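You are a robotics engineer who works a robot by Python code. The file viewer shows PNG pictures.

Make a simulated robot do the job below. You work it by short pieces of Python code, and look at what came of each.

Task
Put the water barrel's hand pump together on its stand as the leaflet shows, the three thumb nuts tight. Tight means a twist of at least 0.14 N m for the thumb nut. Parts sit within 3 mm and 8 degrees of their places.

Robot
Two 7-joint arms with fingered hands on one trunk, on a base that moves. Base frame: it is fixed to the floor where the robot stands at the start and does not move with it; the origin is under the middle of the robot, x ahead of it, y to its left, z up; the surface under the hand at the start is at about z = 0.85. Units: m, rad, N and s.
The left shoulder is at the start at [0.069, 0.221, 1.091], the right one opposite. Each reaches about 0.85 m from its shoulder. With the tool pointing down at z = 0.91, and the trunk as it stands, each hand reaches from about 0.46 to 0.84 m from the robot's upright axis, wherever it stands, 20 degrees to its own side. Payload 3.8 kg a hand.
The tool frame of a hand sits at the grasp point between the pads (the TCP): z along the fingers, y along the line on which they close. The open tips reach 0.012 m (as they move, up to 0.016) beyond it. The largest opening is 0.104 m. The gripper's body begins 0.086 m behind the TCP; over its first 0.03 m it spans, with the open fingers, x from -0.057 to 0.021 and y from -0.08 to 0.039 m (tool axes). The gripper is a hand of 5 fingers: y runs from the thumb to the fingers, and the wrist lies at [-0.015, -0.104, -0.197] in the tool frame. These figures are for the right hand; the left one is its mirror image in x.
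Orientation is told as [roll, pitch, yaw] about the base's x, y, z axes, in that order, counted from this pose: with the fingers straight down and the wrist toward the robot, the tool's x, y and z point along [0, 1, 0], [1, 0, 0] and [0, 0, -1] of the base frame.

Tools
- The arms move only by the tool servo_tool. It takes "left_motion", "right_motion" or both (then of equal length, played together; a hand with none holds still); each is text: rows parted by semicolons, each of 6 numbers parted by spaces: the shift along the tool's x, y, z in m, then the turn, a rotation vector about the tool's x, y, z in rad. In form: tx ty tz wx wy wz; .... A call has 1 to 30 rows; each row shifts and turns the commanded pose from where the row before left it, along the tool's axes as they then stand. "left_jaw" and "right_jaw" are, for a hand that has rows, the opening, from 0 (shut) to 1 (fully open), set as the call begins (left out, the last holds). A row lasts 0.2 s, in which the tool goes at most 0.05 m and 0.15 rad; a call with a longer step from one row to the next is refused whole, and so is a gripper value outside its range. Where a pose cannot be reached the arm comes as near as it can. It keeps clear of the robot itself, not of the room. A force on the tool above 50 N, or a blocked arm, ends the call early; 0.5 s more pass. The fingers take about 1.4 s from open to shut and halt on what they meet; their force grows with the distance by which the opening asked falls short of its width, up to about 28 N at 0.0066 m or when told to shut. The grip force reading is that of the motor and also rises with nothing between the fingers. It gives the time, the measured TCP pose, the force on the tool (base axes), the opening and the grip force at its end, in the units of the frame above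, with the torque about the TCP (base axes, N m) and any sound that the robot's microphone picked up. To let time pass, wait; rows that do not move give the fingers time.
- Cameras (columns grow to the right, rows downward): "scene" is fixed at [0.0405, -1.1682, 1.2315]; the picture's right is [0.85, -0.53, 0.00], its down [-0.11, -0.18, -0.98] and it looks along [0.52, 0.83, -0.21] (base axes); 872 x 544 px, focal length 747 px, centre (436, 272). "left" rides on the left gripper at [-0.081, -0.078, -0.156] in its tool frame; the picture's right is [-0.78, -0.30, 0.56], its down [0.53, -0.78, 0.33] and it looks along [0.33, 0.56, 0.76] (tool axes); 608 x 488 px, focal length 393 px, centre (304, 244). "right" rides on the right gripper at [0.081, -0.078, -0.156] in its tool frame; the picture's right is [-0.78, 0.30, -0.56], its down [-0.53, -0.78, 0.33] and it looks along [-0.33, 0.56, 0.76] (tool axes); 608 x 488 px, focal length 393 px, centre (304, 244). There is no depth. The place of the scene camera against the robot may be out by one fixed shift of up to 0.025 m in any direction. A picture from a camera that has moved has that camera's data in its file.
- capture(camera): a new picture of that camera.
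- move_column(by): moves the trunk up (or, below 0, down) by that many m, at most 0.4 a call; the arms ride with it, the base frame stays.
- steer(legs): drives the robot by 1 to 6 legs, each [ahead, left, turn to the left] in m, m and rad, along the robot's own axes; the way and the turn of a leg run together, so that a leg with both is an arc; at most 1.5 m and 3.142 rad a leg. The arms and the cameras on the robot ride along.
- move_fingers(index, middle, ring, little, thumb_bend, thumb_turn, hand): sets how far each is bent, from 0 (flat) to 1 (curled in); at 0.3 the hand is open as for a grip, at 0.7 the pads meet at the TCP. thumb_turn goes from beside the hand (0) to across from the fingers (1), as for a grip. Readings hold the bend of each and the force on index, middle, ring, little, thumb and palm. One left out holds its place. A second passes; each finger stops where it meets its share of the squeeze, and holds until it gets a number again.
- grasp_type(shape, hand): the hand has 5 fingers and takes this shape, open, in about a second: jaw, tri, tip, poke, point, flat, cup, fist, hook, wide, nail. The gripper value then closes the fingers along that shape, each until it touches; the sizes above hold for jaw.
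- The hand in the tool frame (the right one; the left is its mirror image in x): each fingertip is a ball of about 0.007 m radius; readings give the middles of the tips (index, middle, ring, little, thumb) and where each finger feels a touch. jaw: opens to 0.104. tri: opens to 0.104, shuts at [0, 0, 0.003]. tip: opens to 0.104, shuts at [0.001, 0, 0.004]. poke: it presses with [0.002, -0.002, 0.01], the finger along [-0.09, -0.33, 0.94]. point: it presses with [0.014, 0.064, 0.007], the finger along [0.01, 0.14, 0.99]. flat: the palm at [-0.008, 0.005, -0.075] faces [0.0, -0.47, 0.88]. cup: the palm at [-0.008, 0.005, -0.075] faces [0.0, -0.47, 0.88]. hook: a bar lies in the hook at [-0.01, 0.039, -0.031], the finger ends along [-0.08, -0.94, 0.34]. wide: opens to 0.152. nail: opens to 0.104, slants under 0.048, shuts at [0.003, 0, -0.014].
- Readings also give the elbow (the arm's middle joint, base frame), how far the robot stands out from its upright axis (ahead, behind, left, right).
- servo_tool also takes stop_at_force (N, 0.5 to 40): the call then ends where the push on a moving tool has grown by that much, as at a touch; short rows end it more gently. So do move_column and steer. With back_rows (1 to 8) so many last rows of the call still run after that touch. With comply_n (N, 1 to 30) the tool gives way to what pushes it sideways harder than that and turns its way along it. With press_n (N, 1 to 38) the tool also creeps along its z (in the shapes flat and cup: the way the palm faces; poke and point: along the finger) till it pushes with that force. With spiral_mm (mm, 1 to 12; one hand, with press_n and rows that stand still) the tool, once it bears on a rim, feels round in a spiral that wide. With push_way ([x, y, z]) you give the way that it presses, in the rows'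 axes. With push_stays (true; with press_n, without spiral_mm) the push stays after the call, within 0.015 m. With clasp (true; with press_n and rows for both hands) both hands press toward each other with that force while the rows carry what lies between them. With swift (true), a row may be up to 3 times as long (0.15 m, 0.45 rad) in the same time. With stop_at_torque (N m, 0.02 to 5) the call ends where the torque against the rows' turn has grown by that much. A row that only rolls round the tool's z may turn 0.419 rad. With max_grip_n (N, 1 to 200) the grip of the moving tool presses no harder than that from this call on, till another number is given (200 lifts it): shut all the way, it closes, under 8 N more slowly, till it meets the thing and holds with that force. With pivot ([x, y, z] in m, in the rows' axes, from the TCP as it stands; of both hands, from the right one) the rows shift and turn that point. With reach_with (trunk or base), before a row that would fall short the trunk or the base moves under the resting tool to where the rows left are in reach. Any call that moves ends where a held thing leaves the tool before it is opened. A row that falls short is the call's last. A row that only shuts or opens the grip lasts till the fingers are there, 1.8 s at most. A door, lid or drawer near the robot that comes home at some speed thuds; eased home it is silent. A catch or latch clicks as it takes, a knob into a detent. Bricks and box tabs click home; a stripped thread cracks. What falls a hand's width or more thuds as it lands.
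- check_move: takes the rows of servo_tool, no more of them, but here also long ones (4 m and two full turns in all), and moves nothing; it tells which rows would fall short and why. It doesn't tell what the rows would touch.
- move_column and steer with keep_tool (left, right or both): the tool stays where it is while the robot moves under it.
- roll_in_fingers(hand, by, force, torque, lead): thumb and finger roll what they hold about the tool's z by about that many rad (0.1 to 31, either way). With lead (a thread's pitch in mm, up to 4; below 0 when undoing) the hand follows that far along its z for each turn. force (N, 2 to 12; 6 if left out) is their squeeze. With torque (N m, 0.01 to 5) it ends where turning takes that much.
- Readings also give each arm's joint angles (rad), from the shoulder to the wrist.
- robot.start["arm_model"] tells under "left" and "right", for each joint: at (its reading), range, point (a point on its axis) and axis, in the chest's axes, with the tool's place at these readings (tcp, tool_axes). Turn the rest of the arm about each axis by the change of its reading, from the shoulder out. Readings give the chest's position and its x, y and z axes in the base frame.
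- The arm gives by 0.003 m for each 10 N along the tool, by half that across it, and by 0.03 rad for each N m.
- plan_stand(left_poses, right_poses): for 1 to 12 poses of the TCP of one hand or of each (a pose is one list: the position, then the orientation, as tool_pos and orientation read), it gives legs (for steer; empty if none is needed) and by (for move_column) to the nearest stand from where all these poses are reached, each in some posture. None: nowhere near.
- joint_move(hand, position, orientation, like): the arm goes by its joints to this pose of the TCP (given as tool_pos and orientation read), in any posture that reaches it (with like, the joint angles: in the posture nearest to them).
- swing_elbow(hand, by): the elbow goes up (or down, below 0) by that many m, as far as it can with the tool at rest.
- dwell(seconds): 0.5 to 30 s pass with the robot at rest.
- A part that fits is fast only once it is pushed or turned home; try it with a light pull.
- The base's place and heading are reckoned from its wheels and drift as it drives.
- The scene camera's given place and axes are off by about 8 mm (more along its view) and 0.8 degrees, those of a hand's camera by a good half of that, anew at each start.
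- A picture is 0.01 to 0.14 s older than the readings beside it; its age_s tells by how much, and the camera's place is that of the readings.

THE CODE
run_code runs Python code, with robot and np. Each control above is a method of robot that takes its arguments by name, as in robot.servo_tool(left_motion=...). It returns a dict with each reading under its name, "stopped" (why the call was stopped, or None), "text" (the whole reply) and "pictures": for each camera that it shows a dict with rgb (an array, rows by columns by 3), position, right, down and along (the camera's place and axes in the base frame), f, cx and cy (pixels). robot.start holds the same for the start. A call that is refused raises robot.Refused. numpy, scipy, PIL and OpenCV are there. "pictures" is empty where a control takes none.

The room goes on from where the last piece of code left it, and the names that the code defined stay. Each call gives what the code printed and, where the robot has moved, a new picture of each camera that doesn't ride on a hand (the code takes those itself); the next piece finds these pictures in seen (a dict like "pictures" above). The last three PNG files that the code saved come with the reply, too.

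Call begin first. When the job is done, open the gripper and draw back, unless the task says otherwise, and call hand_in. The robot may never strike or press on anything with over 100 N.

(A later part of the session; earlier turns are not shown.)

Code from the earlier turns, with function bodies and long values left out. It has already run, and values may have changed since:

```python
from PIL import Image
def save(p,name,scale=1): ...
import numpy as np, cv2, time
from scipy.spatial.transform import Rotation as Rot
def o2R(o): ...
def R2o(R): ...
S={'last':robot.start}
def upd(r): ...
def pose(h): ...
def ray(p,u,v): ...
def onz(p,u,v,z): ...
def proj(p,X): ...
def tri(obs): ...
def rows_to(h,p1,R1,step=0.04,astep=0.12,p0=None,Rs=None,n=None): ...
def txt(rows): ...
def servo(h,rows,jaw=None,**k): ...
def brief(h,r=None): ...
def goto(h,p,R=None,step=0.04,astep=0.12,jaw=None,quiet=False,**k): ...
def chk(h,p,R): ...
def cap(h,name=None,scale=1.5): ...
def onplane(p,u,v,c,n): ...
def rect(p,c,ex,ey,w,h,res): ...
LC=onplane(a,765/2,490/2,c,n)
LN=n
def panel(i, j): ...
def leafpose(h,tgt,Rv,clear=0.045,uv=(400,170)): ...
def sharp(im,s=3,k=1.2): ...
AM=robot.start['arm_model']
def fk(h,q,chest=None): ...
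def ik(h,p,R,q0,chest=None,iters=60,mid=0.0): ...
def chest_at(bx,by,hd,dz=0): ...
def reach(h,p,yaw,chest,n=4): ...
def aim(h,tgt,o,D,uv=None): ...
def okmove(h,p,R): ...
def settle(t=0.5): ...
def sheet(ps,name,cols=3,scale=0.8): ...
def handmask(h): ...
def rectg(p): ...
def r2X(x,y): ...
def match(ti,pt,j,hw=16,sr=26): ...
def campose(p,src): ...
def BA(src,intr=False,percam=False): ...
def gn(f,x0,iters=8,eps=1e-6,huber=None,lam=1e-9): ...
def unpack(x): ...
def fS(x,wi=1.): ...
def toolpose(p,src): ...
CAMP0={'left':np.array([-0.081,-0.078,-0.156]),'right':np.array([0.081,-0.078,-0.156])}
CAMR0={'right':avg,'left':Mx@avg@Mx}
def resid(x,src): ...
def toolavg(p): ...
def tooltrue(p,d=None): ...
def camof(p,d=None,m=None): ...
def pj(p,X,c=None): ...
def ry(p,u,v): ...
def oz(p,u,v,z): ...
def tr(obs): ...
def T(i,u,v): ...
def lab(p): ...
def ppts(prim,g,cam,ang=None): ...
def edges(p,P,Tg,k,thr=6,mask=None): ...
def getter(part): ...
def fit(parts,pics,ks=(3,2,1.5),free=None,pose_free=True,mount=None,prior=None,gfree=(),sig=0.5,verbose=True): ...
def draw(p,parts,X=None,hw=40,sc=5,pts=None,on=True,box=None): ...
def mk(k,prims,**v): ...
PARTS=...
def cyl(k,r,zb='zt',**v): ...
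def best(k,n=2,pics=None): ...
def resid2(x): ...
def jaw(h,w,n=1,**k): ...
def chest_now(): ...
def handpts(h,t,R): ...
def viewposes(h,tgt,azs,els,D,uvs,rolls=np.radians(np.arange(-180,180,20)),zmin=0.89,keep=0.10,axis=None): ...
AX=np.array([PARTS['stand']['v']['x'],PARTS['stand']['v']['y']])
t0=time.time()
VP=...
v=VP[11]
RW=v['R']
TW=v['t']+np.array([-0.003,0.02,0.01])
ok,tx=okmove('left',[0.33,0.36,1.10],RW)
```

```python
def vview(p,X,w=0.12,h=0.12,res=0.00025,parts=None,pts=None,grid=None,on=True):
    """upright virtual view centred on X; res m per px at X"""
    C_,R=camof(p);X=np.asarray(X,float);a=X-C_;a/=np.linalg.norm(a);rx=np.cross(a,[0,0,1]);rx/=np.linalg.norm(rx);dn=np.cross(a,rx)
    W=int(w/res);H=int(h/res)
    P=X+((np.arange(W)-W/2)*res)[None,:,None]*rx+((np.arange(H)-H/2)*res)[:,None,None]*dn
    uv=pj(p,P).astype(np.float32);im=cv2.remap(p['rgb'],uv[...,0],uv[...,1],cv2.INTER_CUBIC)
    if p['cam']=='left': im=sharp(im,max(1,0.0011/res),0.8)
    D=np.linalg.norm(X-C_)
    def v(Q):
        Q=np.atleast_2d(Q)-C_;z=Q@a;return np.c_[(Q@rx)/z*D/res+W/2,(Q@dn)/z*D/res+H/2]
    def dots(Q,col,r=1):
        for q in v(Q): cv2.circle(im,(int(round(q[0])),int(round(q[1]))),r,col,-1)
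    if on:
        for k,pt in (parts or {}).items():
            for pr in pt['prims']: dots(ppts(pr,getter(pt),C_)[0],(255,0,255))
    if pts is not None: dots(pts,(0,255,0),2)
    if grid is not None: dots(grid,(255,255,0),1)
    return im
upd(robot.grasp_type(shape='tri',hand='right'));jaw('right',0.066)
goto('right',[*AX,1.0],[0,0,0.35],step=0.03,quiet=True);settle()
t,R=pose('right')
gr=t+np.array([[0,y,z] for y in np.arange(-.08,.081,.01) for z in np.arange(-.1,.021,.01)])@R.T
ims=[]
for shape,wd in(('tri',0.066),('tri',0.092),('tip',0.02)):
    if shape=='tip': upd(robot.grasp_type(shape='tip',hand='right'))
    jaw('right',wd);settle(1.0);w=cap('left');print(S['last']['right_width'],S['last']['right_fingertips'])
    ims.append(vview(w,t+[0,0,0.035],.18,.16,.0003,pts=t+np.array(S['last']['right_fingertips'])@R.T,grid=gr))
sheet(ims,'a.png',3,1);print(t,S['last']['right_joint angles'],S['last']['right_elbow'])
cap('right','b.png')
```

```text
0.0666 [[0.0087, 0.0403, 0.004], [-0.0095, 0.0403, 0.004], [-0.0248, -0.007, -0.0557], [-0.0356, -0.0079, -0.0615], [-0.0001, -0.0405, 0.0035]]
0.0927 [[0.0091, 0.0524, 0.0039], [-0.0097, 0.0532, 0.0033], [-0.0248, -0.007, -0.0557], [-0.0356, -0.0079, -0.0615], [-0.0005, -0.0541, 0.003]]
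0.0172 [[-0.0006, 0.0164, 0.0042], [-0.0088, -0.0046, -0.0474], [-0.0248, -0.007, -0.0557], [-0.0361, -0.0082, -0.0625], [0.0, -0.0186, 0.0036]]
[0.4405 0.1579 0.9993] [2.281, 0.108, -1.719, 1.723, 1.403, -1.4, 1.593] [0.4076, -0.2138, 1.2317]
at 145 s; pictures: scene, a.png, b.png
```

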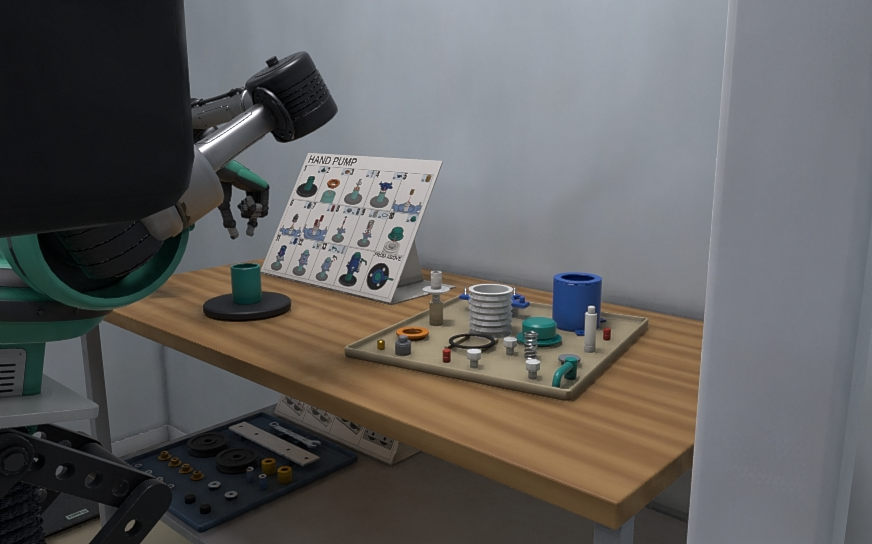

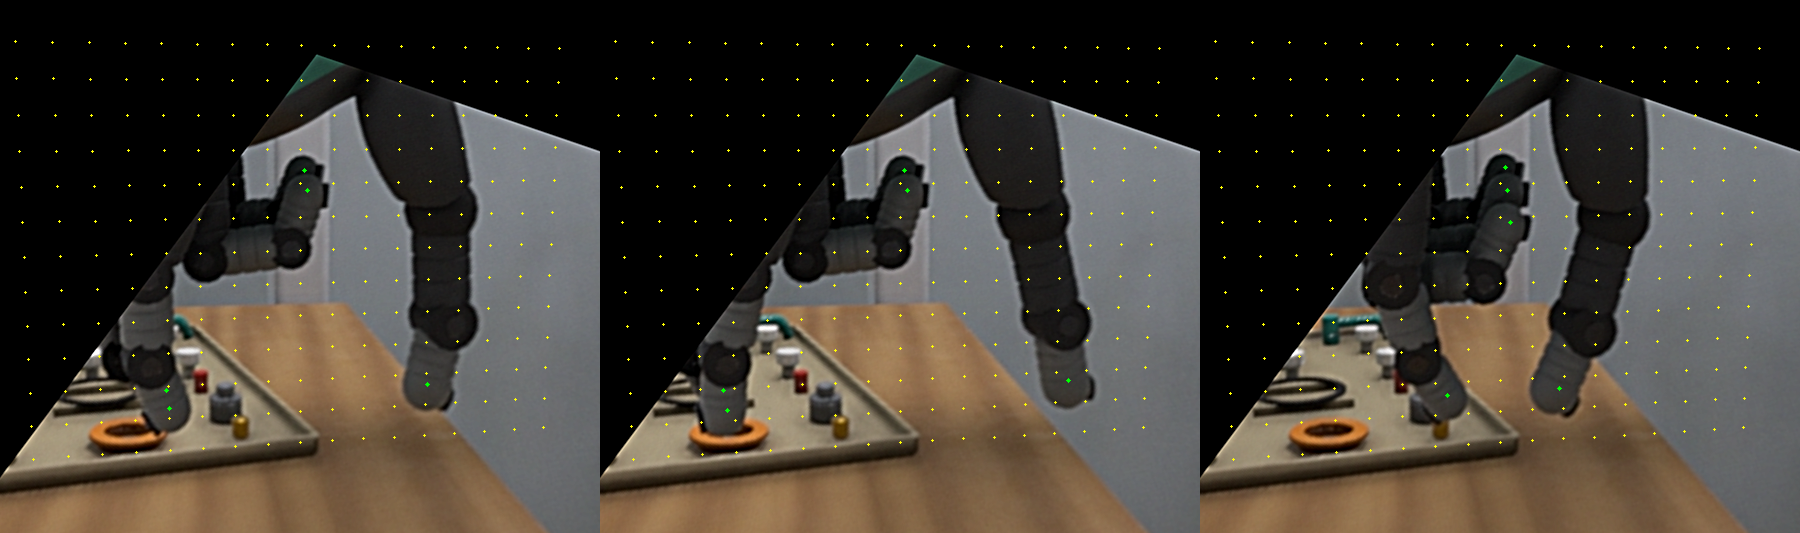

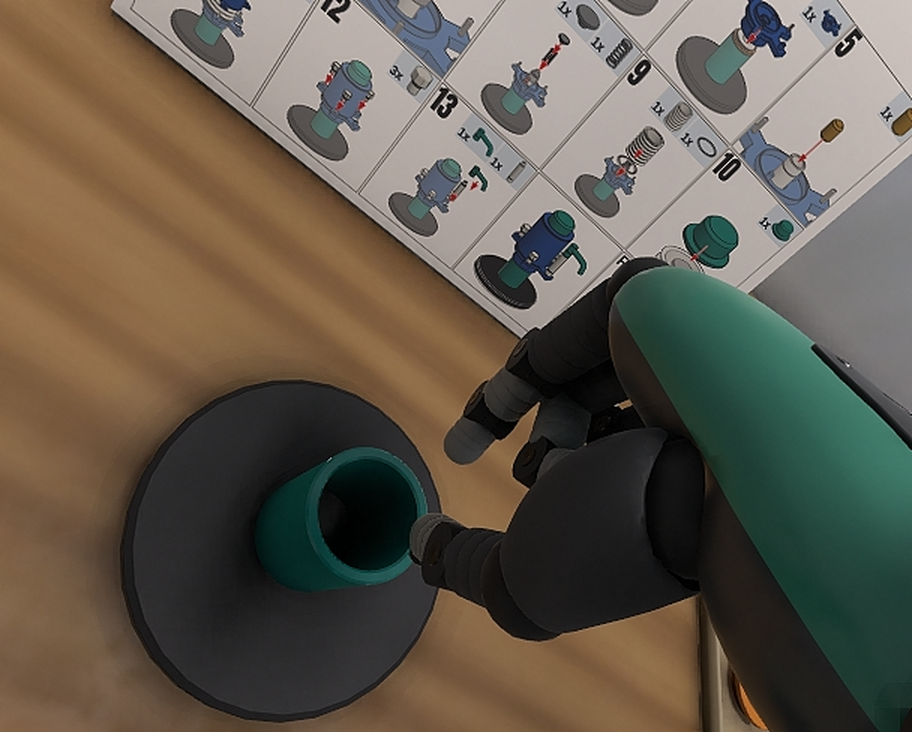

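```python
def handsph(shape,w,h='right'):
    out=[];a=w/2+0.007
    def seg(p,q,r1,r2,n=5):
        for s in np.linspace(0,1,n): out.append([*(np.array(p)*(1-s)+np.array(q)*s),r1*(1-s)+r2*s])
    tl=np.interp(w,[0.0,0.02,0.066,0.092],[.009,.008,.005,.001])
    xs={'tip':[0.0],'tri':[0.009,-0.009],'jaw':[.006,-.011,-.028]}[shape]
    for x in xs:
        pip=np.interp(w,[0,0.02,0.066,0.104],[.028,.033,.046,.056])
        seg([x,a,.004],[x,a+tl,-.009],.007,.008,3);seg([x,a+tl,-.009],[x+.002,pip,-.032],.008,.009);seg([x+.002,pip,-.032],[x+.005,.028,-.08],.009,.012)
    mp=np.interp(w,[0,0.02,0.066,0.104],[.029,.033,.043,.048])
    seg([0,-a,.004],[0,-a-tl*.8,-.013],.007,.009,3);seg([0,-a-tl*.8,-.013],[0,-mp,-.048],.009,.011);seg([0,-mp,-.048],[0,-.033,-.085],.013,.016)
    cur={'tip':[(-.009,-.028),(-.027,-.036),(-.044,-.044)],'tri':[(-.027,-.036),(-.044,-.044)],'jaw':[]}[shape]
    for x,z in cur:
        seg([x,-.002,z],[x,.024,z+.001],.008,.009);seg([x,.024,z],[x,.028,-.085],.009,.012);seg([x,-.002,z],[x,-.007,z-.02],.008,.007,3)
    if shape=='jaw': seg([-.043,a,-.018],[-.046,.04,-.08],.007,.011)
    for x in(-.04,-.02,0.005):
        for y in(-.06,-.03,0,.02): out.append([x,y,-.105,.018])
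    out=np.array(out)
    if h=='left': out[:,0]*=-1
    return out
SIZE={'orange':(.0265,.865),'tube':(.023,.917),'bellows':(.036,.928),'housing':(.04,.9385),'oring':(.036,.865),'plate':(.0155,.867),'brass':(.006,.87),'red1':(.006,.872),'red2':(.006,.872),'grey':(.0125,.88),'nut1':(.0105,.878),'nut2':(.0105,.878),'nut3':(.0105,.878),'button':(.036,.889),'riser':(.0086,.924),'spout':(.0086,.882),'spring':(.01,.895),'base':(.07,.895)}
ONTRAY=set(SIZE)
def xy(k): return np.array([PARTS[k]['v']['x'],PARTS[k]['v']['y']])
def clear(shape,w,t,yaw,obst,h='right'):
    sp=handsph(shape,w,h);W=np.asarray(t)+sp[:,:3]@o2R([0,0,yaw]).T;best=(9,None)
    for k,(c,r,zt) in obst.items():
        dr=np.linalg.norm(W[:,:2]-c,axis=1)-r;dz=W[:,2]-zt
        d=(np.where((dr>0)&(dz>0),np.hypot(dr,dz),np.maximum(dr,dz))-sp[:,3]).min()
        if d<best[0]: best=(d,k)
    return best
def trayobst(excl):
    o={k:(xy(k),*SIZE[k]) for k in ONTRAY if k not in excl}
    if 'tube' in o: o['tube2']=(xy('tube'),.009,.946)
    o['holder']=(xy('tube'),.011,.895) if 'tube' not in excl else (np.zeros(2),0,0)
    return o
yaws=np.arange(-0.9,1.9,0.3);print(' '*18,yaws.round(1))
order=['orange','tube','base','brass','grey','red1','red2','spring','plate','oring','bellows','button','housing','nut1','nut2','nut3','riser','spout']
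GR={'orange':('tri',.066,.8675),'tube':('tip',.03,.942),'base':('tri',.096,.882),'brass':('tip',.024,.869),'grey':('tip',.036,.872),'red1':('tip',.024,.872),'red2':('tip',.024,.872),'spring':('tip',.03,.89),'plate':('tip',.042,.869),'oring':('tri',.085,.8675),'bellows':('tri',.086,.92),'button':('tri',.066,.88),'housing':('tri',.094,.925),'nut1':('tip',.032,.877),'nut2':('tip',.032,.877),'nut3':('tip',.032,.877),'riser':('tip',.03,.91),'spout':('tip',.03,.878)}
for i,k in enumerate(order):
    sh,wd,z=GR[k];ob=trayobst(order[:i+1])
    print(k.ljust(8),sh,'clear',' '.join('%4d'%min(99,1000*clear(sh,wd,[*xy(k),z],y,ob)[0]) for y in yaws),' | ik',' '.join('%3d'%(1000*reach('right',[*xy(k),z],y,chest_now(),2)[1]) for y in yaws))
```

```text
[-0.9 -0.6 -0.3 -0.   0.3  0.6  0.9  1.2  1.5  1.8]
orange   tri clear   18   19   21   11    5    7    8   11    3    4  | ik   0   0   0   0   0   0   0   0   0   0
tube     tip clear   34   36   42   44   45   46   49   46   40   36  | ik   0   0   0   0   0   0   0   0   0   0
base     tri clear   23   28   30   38   33   21   15   18   29   43  | ik   0   0   0   0   0   0   0   2  39  55
brass    tip clear   -6    0    7   12   15   16   16    9    1   -3  | ik   0   0   0   0   0   0   0   0   0   0
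grey     tip clear   31   35   36   38   40   42   45   46   38   33  | ik   0   0   0   0   0   0   0   0   0   0
red1     tip clear    1    6   13   19   16   15   17   16    9    4  | ik   0   0   0   0   0   0   0   0   0   0
red2     tip clear   10   18   27   19   14   14    8    3    3    3  | ik  12   0   0   0   0  26  49  88 123 146
spring   tip clear    1    4    9   15   15   12   12    9    4    1  | ik   0   0   0   0   0   0   0   0   0   0
plate    tip clear   19   21   22   23   14    6    2    6    6   12  | ik   0   0   0   0   0   0   0   0   4  37
oring    tri clear   -4    6   10   -2  -10   -9   -9   -1   -9   -9  | ik   0   0   0   0   0   0   0   0   0   0
bellows  tri clear   20   22   30   41   54   56   43   32   23   20  | ik   0   0   0   0   0   0   0   0   0   0
button   tri clear   21   27   20   17   19   21   24   16   16   22  | ik   0   0   0   0   0   0   0   0   6  37
housing  tri clear   81   86   88   94   84   72   65   67   75   89  | ik  35  10   0   0   4  27  53  79 112 154
nut1     tip clear   42   45   37   32   31   34   39   37   38   41  | ik   0   0   0   0   0   0   0   0   0   0
nut2     tip clear   51   52   57   59   58   54   57   56   57   58  | ik   0   0   0   0   0   0   0   0   0   0
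nut3     tip clear    9    5    7   14   21   23   26   27   29   20  | ik   0   0   0   0   0   0   0   0   0   0
riser    tip clear   94   96   99   95   90   89   90   94   99   99  | ik   0   0   0   0   0   0   0  35  67 102
spout    tip clear   99   99   99   99   99   99   99   99   99   99  | ik   0   0   0   0   0   0   0   0   0  17
at 145 s; pictures: none, as the robot has not moved
```

```python
H='right'
def hmask(p,held=None):
    h=p['cam'];m=np.full((488,608),255,np.uint8)
    poly=np.array([[0,280],[110,190],[175,165],[225,172],[250,300],[285,375],[255,435],[180,400],[120,488],[0,488]])
    if h=='right': poly=poly*[-1,1]+[608,0]
    cv2.fillPoly(m,[poly.astype(np.int32)],0)
    sh=S['last'][h+'_shape']
    if sh in('tip','tri','jaw'):
        sp=handsph(sh,S['last'][h+'_width'],h);t,R=tooltrue(p);W=t+sp[:,:3]@R.T;uv=pj(p,W);d=(W-camof(p)[0])@camof(p)[1][:,2]
        for q,r_,dd in zip(uv,sp[:,3],d): cv2.circle(m,(int(q[0]),int(q[1])),int((r_+0.0025)*393/dd*1.1),0,-1)
    else: m=handmask(h)
    return m
def look(h='right',static=None,ks=(2,1.5,1.2)):
    p=cap(h);p['mask']=hmask(p)
    if static: fit(static,[p],ks=ks,free=(),verbose=False)
    return p
def trayparts(excl=()): return {k:PARTS[k] for k in ONTRAY if k not in excl and k!='spring'}
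def shift(h,d,dr=None,step=0.01,**k):
    """shift by d (base axes), turn by dr (base rotvec)"""
    t,R=pose(h);R1=R if dr is None else Rot.from_rotvec(dr).as_matrix()@R
    rows=rows_to(h,t+np.asarray(d,float),R1,step,0.05)
    for i in range(0,len(rows),30):
        r=servo(h,rows[i:i+30],**k)
        if r['stopped']: break
    return r
def rerr(R,Rt): return Rot.from_matrix(Rt@R.T).as_rotvec()
def hover(k,yaw,shape,wd,z,up=0.03,zs=1.02,dxy=(0,0)):
    t,R=pose(H)
    if t[2]<zs-0.005: goto(H,[*t[:2],zs],R,step=0.02,quiet=True)
    if S['last'][H+'_shape']!=shape: upd(robot.grasp_type(shape=shape,hand=H))
    c=xy(k)+dxy;Rt=o2R([0,0,yaw])
    goto(H,[*c,max(zs,t[2])],Rt,step=0.04,jaw=wd/0.104,quiet=True)
    r=goto(H,[*c,z+up],Rt,step=0.015,quiet=True);settle()
    for it in range(3):
        p=look(H,trayparts());t,R=tooltrue(p);e=np.array([*c,z+up])-t;er=rerr(R,Rt)
        print('hover err mm',(e*1000).round(2),'mrad',(er*1000).round(1),'d',(p['d']*1000).round(1))
        if np.linalg.norm(e[:2])<0.0005 and np.abs(er[:2]).max()<0.006 or it==2: break
        shift(H,e,er);settle()
    brief(H);return p
p=hover('orange',-0.3,'tri',0.066,0.8675)
t,R=tooltrue(p);tips=t+np.array(S['last']['right_fingertips'])@R.T
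im=draw(p,trayparts(),box=(0,0,608,488),sc=2,pts=np.r_[tips,tips[[0,1,4]]-[0,0,0.03]]);im[cv2.resize(p['mask'],None,fx=2,fy=2)==0]//=2
Image.fromarray(im).save('a.png')
```

```text
hover err mm [-0.62  0.19 -0.17] mrad [-1.6 -0.2 -0.8] d [-0.4 -0.9  0.6  0.7  1.  -0.4]
hover err mm [ 0.19 -0.38  0.4 ] mrad [-1.4 -0.5 -1. ] d [ 0.1  0.1 -0.5  0.   1.5 -0.2]
right t 153.6 p [0.6103, -0.1676, 0.8978] o [0.002, -0.001, -0.298] F [0.3, 0.0, -0.2] T [-0.02, 0.0, -0.01] w 0.0649 g 0.0 stop None
at 154 s; pictures: scene, a.png
```

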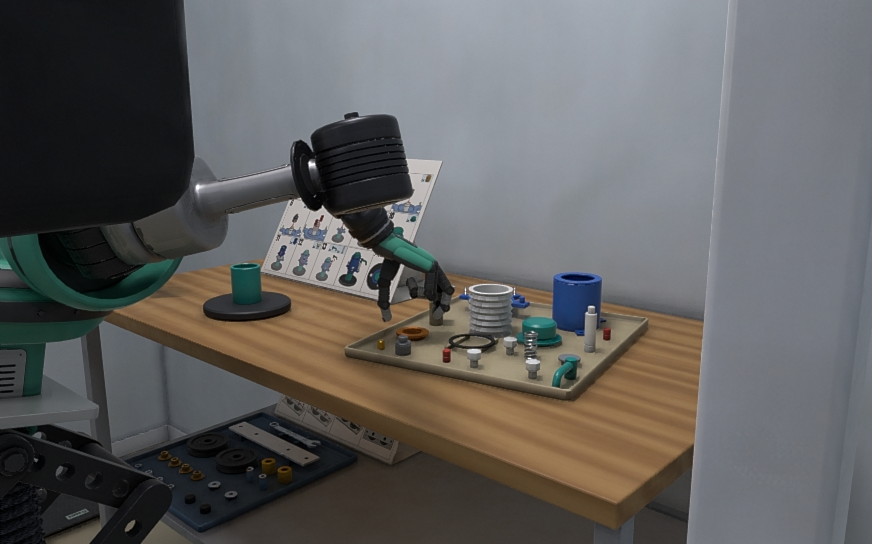

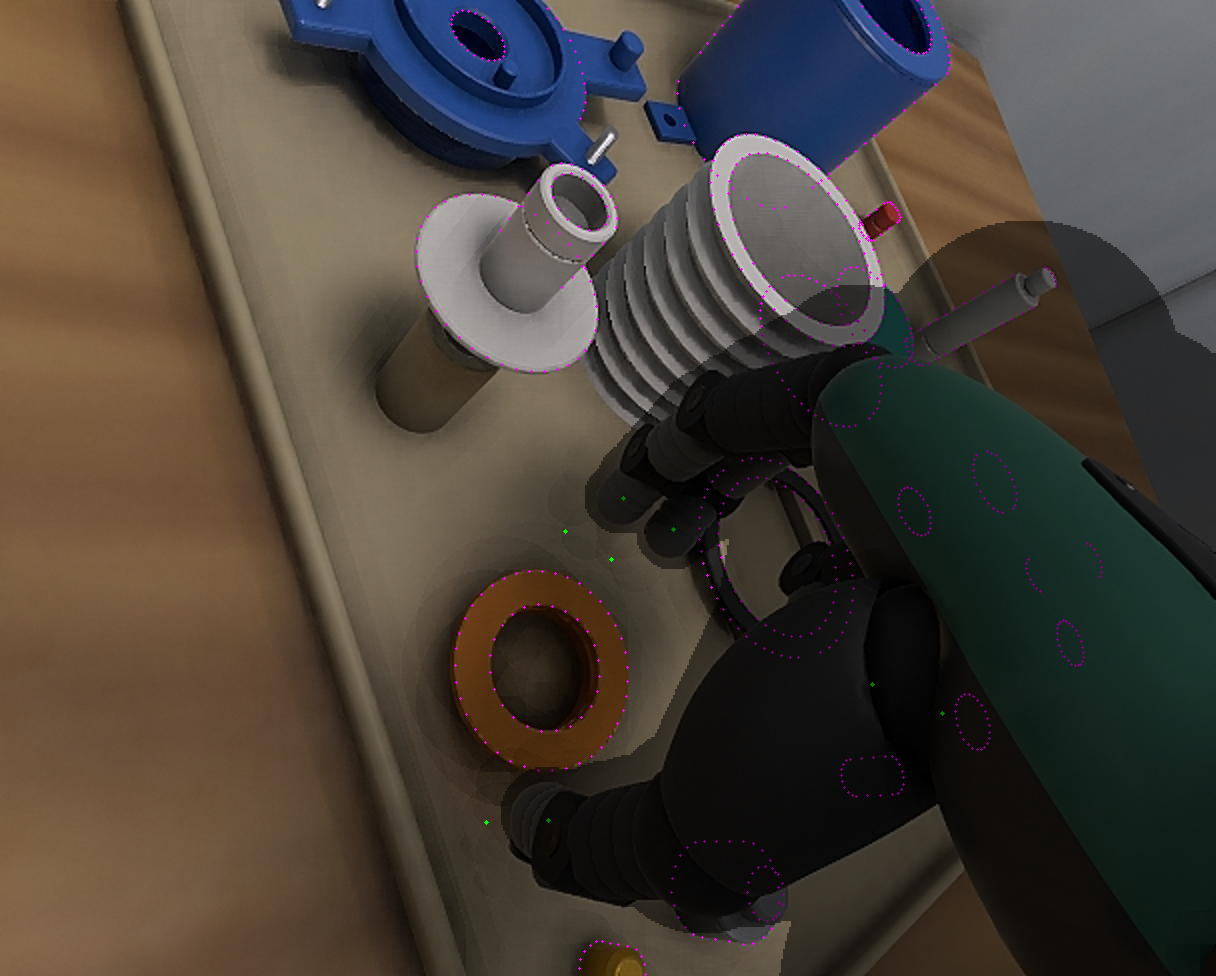

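```python
def down(h,d,step=0.001,F=2.5,**k):
    t,R=pose(h);n=int(np.ceil(abs(d)/step-1e-9));row=np.r_[R.T@np.array([0,0,-d/n]),0,0,0]
    for i in range(0,n,30):
        r=servo(h,[row]*min(30,n-i),**({'stop_at_force':F} if F else {}),**k)
        if r['stopped']: break
    return r
def fingers(h='right'):
    r=S['last'];print('   tips',np.round(np.array(r[h+'_fingertips'])[[0,1,4]]*1000,1).tolist(),'ff',r[h+'_finger forces'],[ (k,v) for k,v in r.items() if h in k and 'touch' in k])
r=down(H,0.026,0.004,3);brief(H)
r=down(H,0.009,0.0005,2);print(r['text'])
settle();p=look(H,trayparts());print(tooltrue(p)[0]);brief(H);fingers()
```

```text
right t 155.4 p [0.6127, -0.1668, 0.8709] o [0.002, -0.001, -0.298] F [0.7, 0.1, 0.3] T [0.02, 0.0, -0.01] w 0.0649 g 0.0 stop None
time_s: 158.0
left_tool_pos: [0.3459, 0.2809, 0.9922]
left_orientation: [-0.425, 1.494, 1.35]
left_force: [0.3, 0.2, 0.8]
left_torque: [0.02, -0.02, 0.04]
left_width: 0.0959
left_finger_force: 0.1
left_shape: fist
left_bend: [1.0, 1.0, 1.0, 1.0, 0.85, 0.84]
left_finger forces: [0.1, 0.0, 0.1, 0.0, 0.1, 0.1]
left_fingertips: [[-0.0053, -0.0062, -0.0582], [0.0086, -0.0069, -0.0581], [0.0256, -0.0098, -0.0633], [0.0375, -0.0103, -0.0667], [-0.0203, 0.0181, -0.0198]]
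left_joint angles: [1.888, 1.604, -1.639, 1.864, 2.423, -1.452, 1.693]
left_elbow: [-0.0378, 0.4222, 1.0962]
right_tool_pos: [0.6102, -0.167, 0.8684]
right_orientation: [-0.002, 0.001, -0.299]
right_force: [0.2, -0.5, 1.0]
right_torque: [-0.03, -0.04, 0.01]
right_width: 0.0648
right_finger_force: 0.1
right_shape: tri
right_bend: [0.45, 0.45, 0.95, 0.96, 0.45, 0.99]
right_finger forces: [0.1, 1.6, 0.0, 0.1, 0.0, 0.0]
right_fingertips: [[0.0082, 0.0403, 0.0049], [-0.0085, 0.0402, 0.0038], [-0.0248, -0.007, -0.0557], [-0.0361, -0.0082, -0.0625], [0.0002, -0.0409, 0.0029]]
right_touch: [-, [-0.0127, 0.0399, 0.0116], -, -, -]
right_joint angles: [2.164, 0.956, -2.096, 2.046, 1.018, -1.374, 1.772]
right_elbow: [0.3973, -0.4448, 1.1532]
right joints allow a turn about the tool's z of: [1.92, -4.189]
trunk travel left (down, up): [-0.178, 0.279]
robot x, y, heading: [0.0268, -0.0947, 0.295]
stands out: [0.594, 0.344, 0.572, 0.52]
chest position: [0.0559, -0.0872, 1.1028]
chest axes: [[0.9371, 0.2845, -0.2022], [-0.2906, 0.9569, -0.0001], [0.1935, 0.0588, 0.9793]]
stopped in row 11 (right hand): the force on the tool changed by as much as was asked; the commanded pose now lies on the row's line, as far along as the tool got
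[ 0.6112 -0.1677  0.8686]
right t 158.5 p [0.6107, -0.1678, 0.8686] o [0.0, 0.003, -0.299] F [0.0, -0.3, 1.0] T [-0.01, 0.0, -0.04] w 0.0652 g 0.2 stop None
   tips [[8.2, 40.3, 4.9], [-8.5, 40.2, 3.8], [0.2, -40.9, 2.9]] ff [0.0, 1.0, 0.0, 0.1, 0.0, 0.0] [('right_touch', [None, [-0.0125, 0.0399, 0.0119], None, None, None])]
at 159 s; pictures: scene
```

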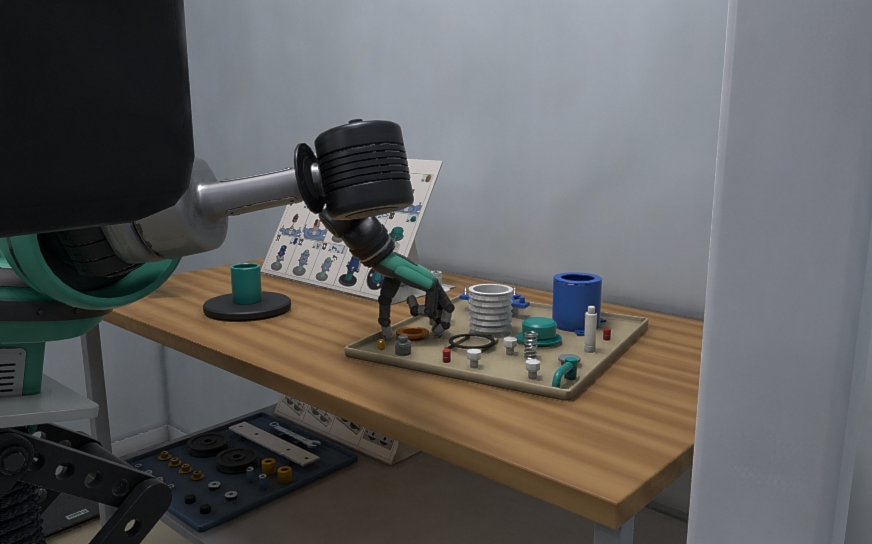

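```python
def grip(h,F,n=1):
    r=servo(h,[np.zeros(6)]*n,jaw=0,max_grip_n=F);r=settle(0.5);brief(h);fingers(h);return r
grip(H,6)
r=down(H,-0.012,0.002,None);settle();brief(H);fingers()
p=look(H,trayparts(['orange']));t,R=tooltrue(p)
o={'v':dict(PARTS['orange']['v']),'prims':PARTS['orange']['prims']};o['v']['z']+=0.012
Image.fromarray(draw(p,{'o':o},t,90,5)).save('a.png')
Image.fromarray(draw(cap('scene'),None,t,40,8)).save('b.png')
```

```text
right t 160.3 p [0.6109, -0.1679, 0.8684] o [0.0, 0.003, -0.299] F [0.0, -0.4, 0.5] T [-0.01, -0.01, -0.03] w 0.0457 g 6.0 stop None
   tips [[8.3, 28.5, 3.7], [-8.9, 28.9, 4.1], [-0.2, -32.1, 2.8]] ff [3.6, 2.8, 0.0, 0.0, 6.2, 0.1] [('right_touch', [[0.0079, 0.0235, 0.0041], [-0.0068, 0.0251, 0.0051], None, None, [-0.0001, -0.027, 0.0025]])]
right t 162.6 p [0.612, -0.1667, 0.8785] o [0.0, 0.003, -0.299] F [-0.3, 0.7, 0.3] T [0.03, 0.01, 0.01] w 0.0459 g 6.0 stop None
   tips [[8.3, 28.5, 3.7], [-8.9, 28.9, 4.1], [-0.2, -32.1, 2.8]] ff [3.5, 2.4, 0.0, 0.0, 6.2, 0.0] [('right_touch', [[0.0075, 0.0238, 0.0037], [-0.0069, 0.0241, 0.0044], None, None, [-0.0003, -0.0264, 0.0028]])]
at 163 s; pictures: scene, a.png, b.png
```

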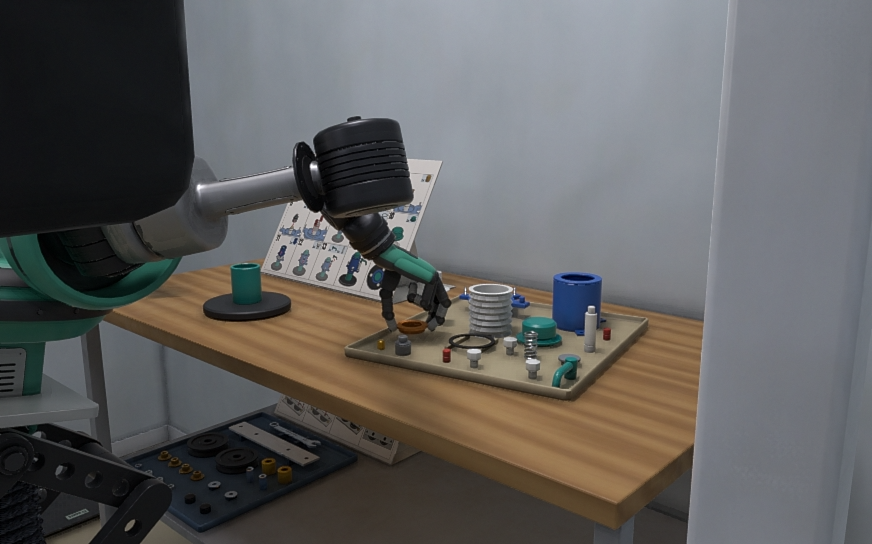

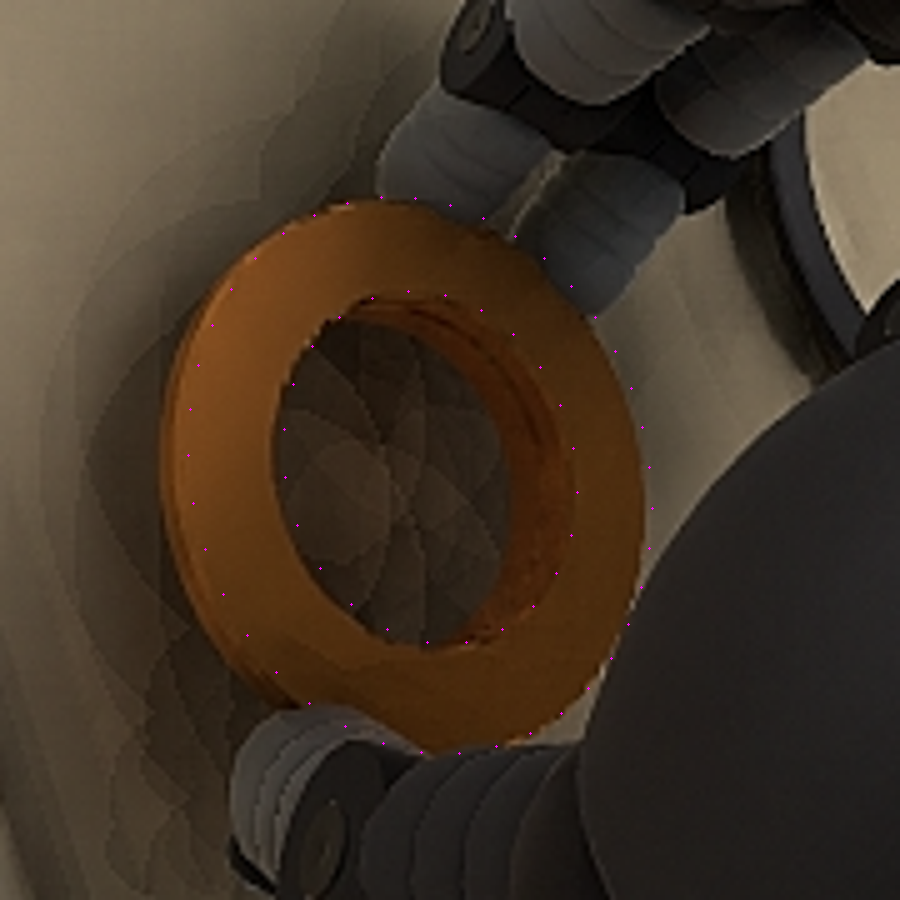

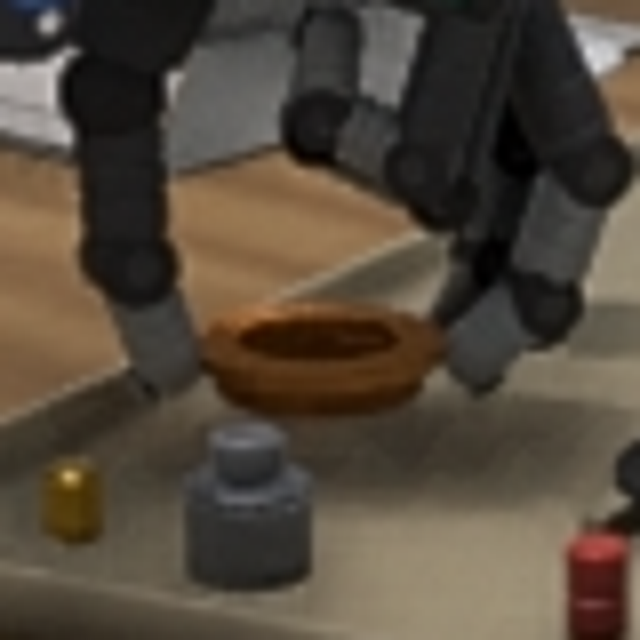

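```python
ppts0=ppts
def ppts(prim,g,cam,ang=None):
    try: ax,ay=g('ax'),g('ay')
    except NameError: return ppts0(prim,g,cam)
    Rt=Rot.from_rotvec([ax/0.05,ay/0.05,0]).as_matrix();c=np.array([g('x'),g('y'),g('z')])
    P,Tg=ppts0(prim,g,c+Rt.T@(cam-c));return c+(P-c)@Rt.T,Tg@Rt.T
def carry(c,z,yaw,zs=1.02,step=0.03):
    t,R=pose(H);zs=max(zs,t[2])
    if t[2]<zs-0.003: goto(H,[*t[:2],zs],R,step=0.012,quiet=True)
    r=goto(H,[*c,zs],[0,0,yaw],step=step,astep=0.1,quiet=True)
    if r['stopped']: return r
    r=goto(H,[*c,z],[0,0,yaw],step=0.012,quiet=True,stop_at_force=4);settle();brief(H);return r
ASM={'stand':PARTS['stand']}
ONTRAY.discard('orange')
carry(AX,0.9324+0.025,0.9)
def both():
    pr=look('right',ASM);pl=look('left',ASM);return pr,pl
pr,pl=both();t,R=tooltrue(pr);print(t,pr['d']*1000,pl['d']*1000)
held={'v':dict(x=t[0],y=t[1],z=t[2]-0.003,ax=0,ay=0,r=.0262,ri=.0167,rs=.0215,hb=.0095),'prims':[('far','r','z',40),('near','r','z-0.003',40),('all','ri','z',24),('near','rs','z-hb',24)]}
def show(pr,pl,parts,X,w=0.09,h=0.09,res=0.00012,name='a.png',pts=None,on=True):
    sheet([vview(p,X,w,h,res,parts,pts,on=on) for p in(pr,pl)],name,2,1)
show(pr,pl,{'h':held,**ASM},[*AX,0.945])
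```

```text
right t 171.9 p [0.4415, 0.1584, 0.9568] o [-0.001, -0.003, 0.897] F [0.5, 0.1, -0.2] T [0.0, 0.01, 0.01] w 0.0459 g 6.2 stop None
[0.4413 0.1588 0.957 ] [-0.5707  0.1951  0.1471  0.1272 -0.0216 -0.0013] [-0.4886  0.025  -0.3006  0.1999  0.4277 -0.2057]
at 172 s; pictures: scene, a.png
```

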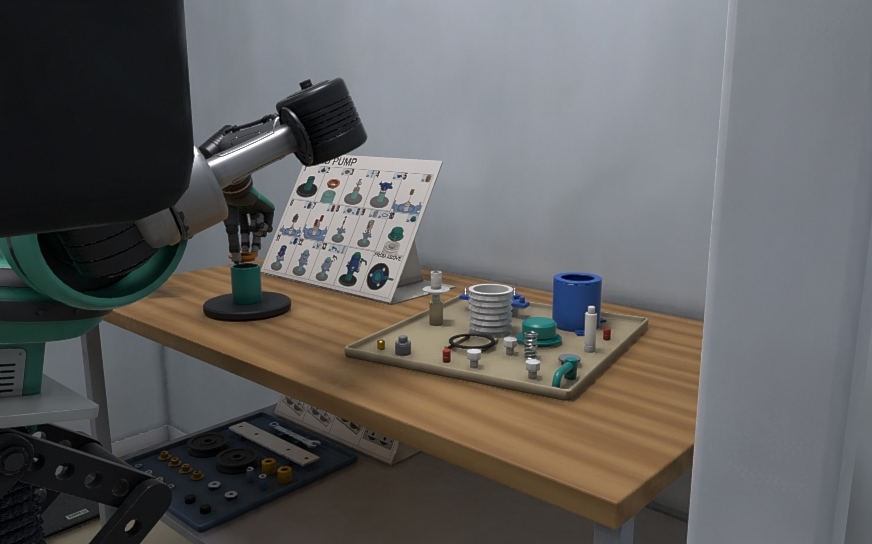

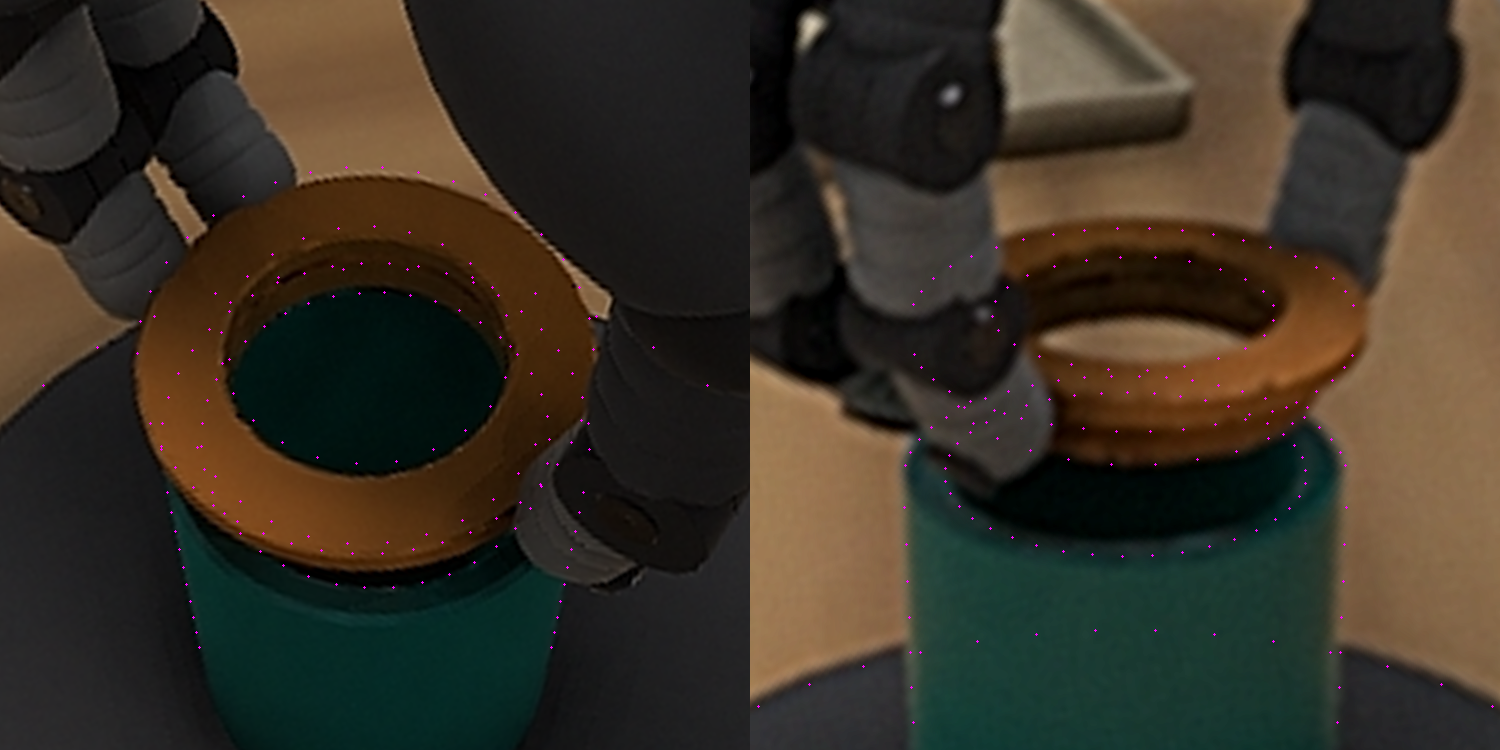

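```python
def othermask(p,h='right',depth_to=None):
    sh=S['last'][h+'_shape'];m=p['mask']
    if sh not in('tip','tri','jaw'): return
    sp=handsph(sh,S['last'][h+'_width'],h);t,R=pose(h);W=t+sp[:,:3]@R.T;uv=pj(p,W);C_,Rc=camof(p);d=(W-C_)@Rc[:,2]
    lim=np.linalg.norm((t-C_)[:2])+0.008
    for q,r_,dd,ww in zip(uv,sp[:,3],d,W):
        if dd>0.03 and np.linalg.norm((ww-C_)[:2])<lim: cv2.circle(m,(int(q[0]),int(q[1])),int((r_+0.0015)*393/dd*1.1),0,-1)
def both(static=None):
    static=static or ASM
    pr=look('right',static);pl=cap('left');pl['mask']=handmask('left');othermask(pl);fit(static,[pl],ks=(2,1.5,1.2),free=(),verbose=False);return pr,pl
def tilt(pt): return np.array([pt['v'].get('ax',0),pt['v'].get('ay',0),0])/0.05
othermask(pl)
fit({'h':held},[pr,pl],ks=(4,3,2,1.5),pose_free=False,free=('x','y','z','ax','ay','rs','hb'),verbose=2);print('tilt deg',np.degrees(tilt(held)),'off',(np.array([held['v']['x'],held['v']['y']])-AX)*1000)
show(pr,pl,{'h':held},[*AX,0.945])
```

```text
h        x=439.0(0.1) y=158.3(0.1) z=954.8(0.1) ax=-0.7(0.2) ay=-0.7(0.3) r=26.2 ri=16.7 rs=21.4(0.3) hb=9.8(0.4) | n 104 med 0.45
tilt deg [-0.8148 -0.8482  0.    ] off [-3.4156  0.5806]
at 172 s; pictures: a.png
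```

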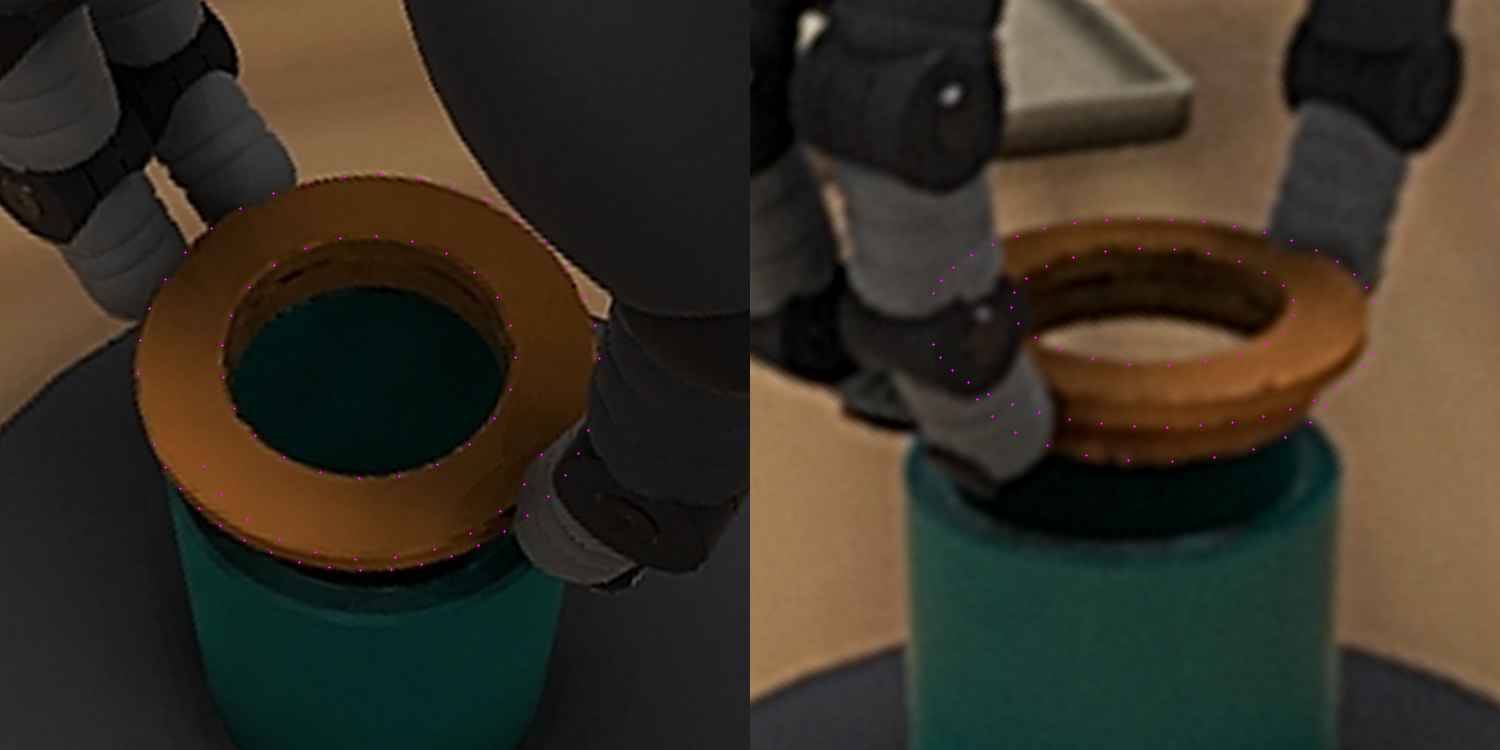

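```python
def hv(pt): return np.array([pt['v'][n] for n in 'xyz'])
def moveheld(pt,d,dr=None,**k):
    d=np.asarray(d,float);t,R=pose(H);dd=d.copy()
    if dr is not None:
        dr=np.asarray(dr,float);dd=d-np.cross(dr,hv(pt)-t)
        if 'ax' in pt['v']: pt['v']['ax']+=dr[0]*.05;pt['v']['ay']+=dr[1]*.05
        if 'th' in pt['v']: pt['v']['th']+=dr[2]*.05
    r=shift(H,dd,dr,**k);settle()
    for n,v in zip('xyz',d): pt['v'][n]+=v
    return r
moveheld(held,[*(AX-hv(held)[:2]),-0.007],-tilt(held)*0.5,step=0.003)
pr,pl=both();fit({'h':held},[pr,pl],ks=(2,1.5,1.2),pose_free=False,free=('x','y','z','ax','ay','r','ri'),verbose=2);print('tilt deg',np.degrees(tilt(held)),'off',(hv(held)[:2]-AX)*1000,tooltrue(pr)[0],pr['d']*1000,pl['d']*1000)
show(pr,pl,{'h':held,'s':{'v':PARTS['stand']['v'],'prims':[('side','r','z-0.004','z-0.04',10)]}},[*AX,0.935])
```

```text
h        x=443.2(0.1) y=157.8(0.1) z=948.0(0.1) ax=-0.4(0.2) ay=-0.5(0.3) r=26.2(0.1) ri=16.3(0.1) rs=21.4 hb=9.8 | n 103 med 0.23
tilt deg [-0.4078 -0.5292  0.    ] off [0.84   0.0529] [0.4454 0.1581 0.9504] [ 0.6564  0.39    0.3878  0.0867 -0.2601 -0.0033] [-0.964   0.0107 -0.1078  0.1847  0.1175 -0.4202]
at 174 s; pictures: scene, a.png
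```

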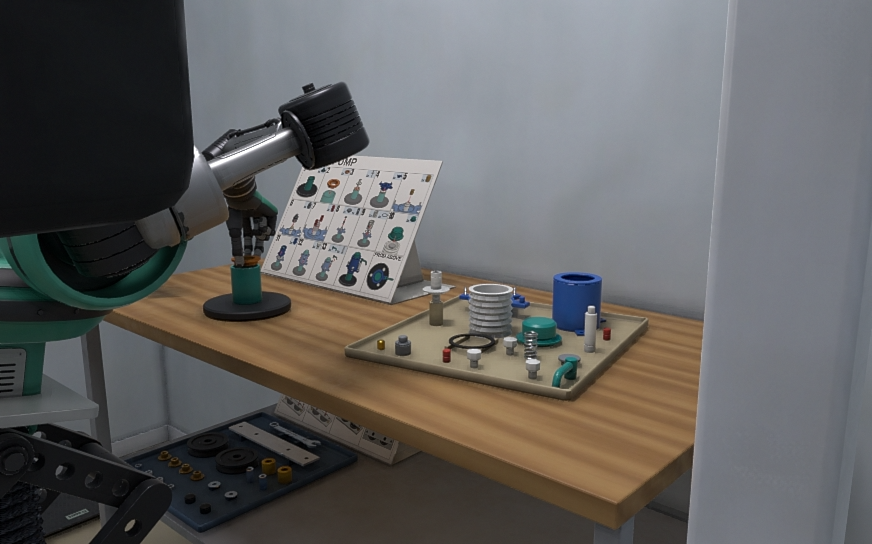

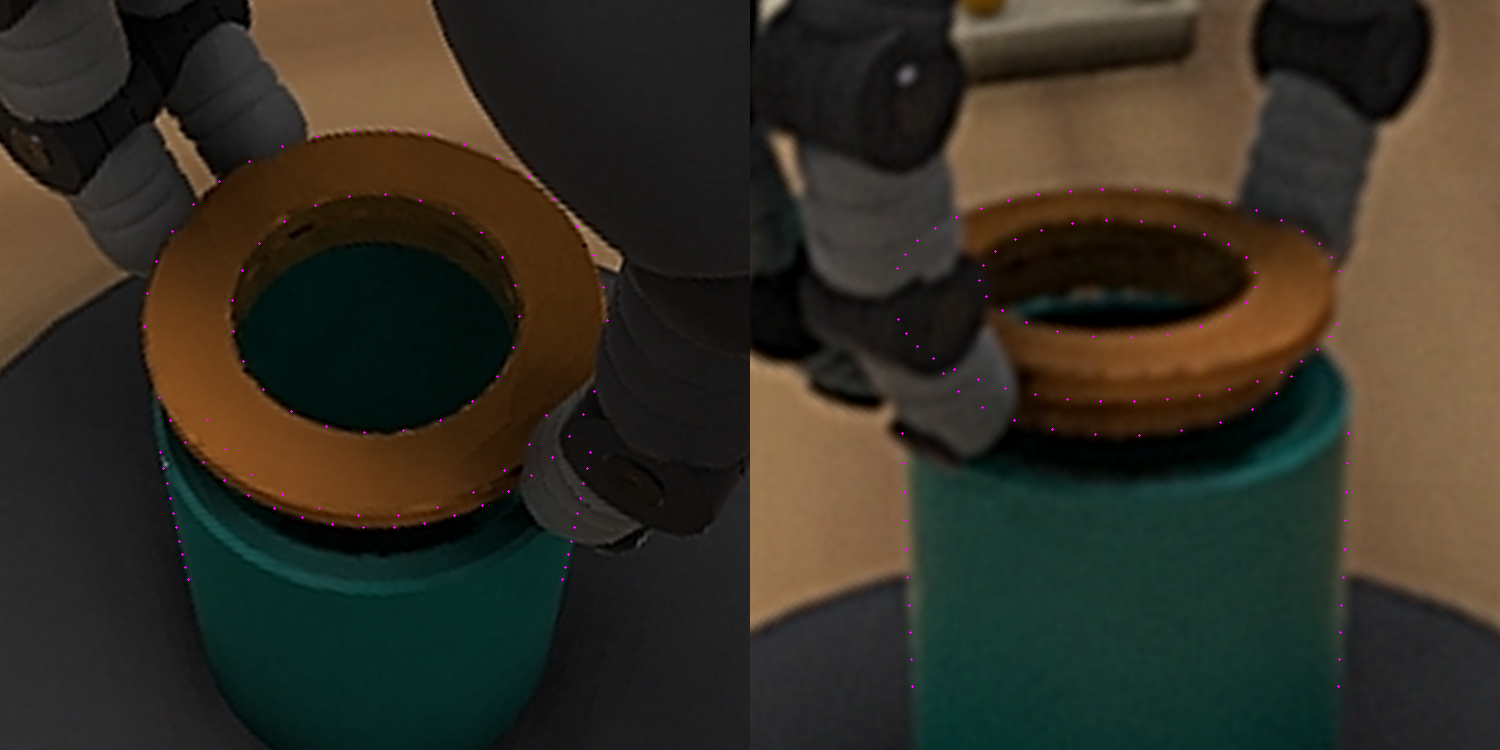

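```python
moveheld(held,[-0.001,0,0])
z0=pose(H)[0][2]
r=down(H,0.014,0.0007,3);brief(H);fingers();print('went',z0-pose(H)[0][2])
settle();pr,pl=both();held['v']['z']-=z0-pose(H)[0][2]
fit({'h':held},[pr,pl],ks=(2,1.5,1.2),pose_free=False,free=('x','y','z','ax','ay'),verbose=2);print('tilt deg',np.degrees(tilt(held)),'off',(hv(held)[:2]-AX)*1000);brief(H)
show(pr,pl,{'h':held},[*AX,0.93])
```

```text
right t 179.1 p [0.4449, 0.1584, 0.9394] o [0.008, -0.001, 0.898] F [0.3, 0.3, 1.4] T [-0.01, 0.02, 0.04] w 0.0453 g 5.6 stop stopped in row 20 (right hand): the force on the tool changed by as much as was asked; the commanded pose now lies on the row's line, as far along as the tool got
   tips [[8.2, 28.9, 4.1], [-8.9, 28.9, 4.1], [-0.2, -32.1, 2.8]] ff [3.3, 2.1, 0.0, 0.0, 6.0, 0.0] [('right_touch', [[0.0088, 0.0237, 0.004], [-0.0059, 0.0239, 0.0044], None, None, [-0.0002, -0.0272, 0.003]])]
went 0.010599999999999943
h        x=442.7(0.1) y=157.4(0.1) z=937.6(0.1) ax=-0.2(0.2) ay=-0.3(0.2) r=26.2 ri=16.3 rs=21.4 hb=9.8 | n 97 med 0.19
tilt deg [-0.2156 -0.3101  0.    ] off [ 0.3492 -0.3097]
right t 179.6 p [0.4449, 0.1584, 0.9394] o [0.008, -0.001, 0.898] F [0.4, -0.8, 1.9] T [-0.02, 0.03, 0.02] w 0.0453 g 6.3 stop None
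at 180 s; pictures: scene, a.png
```

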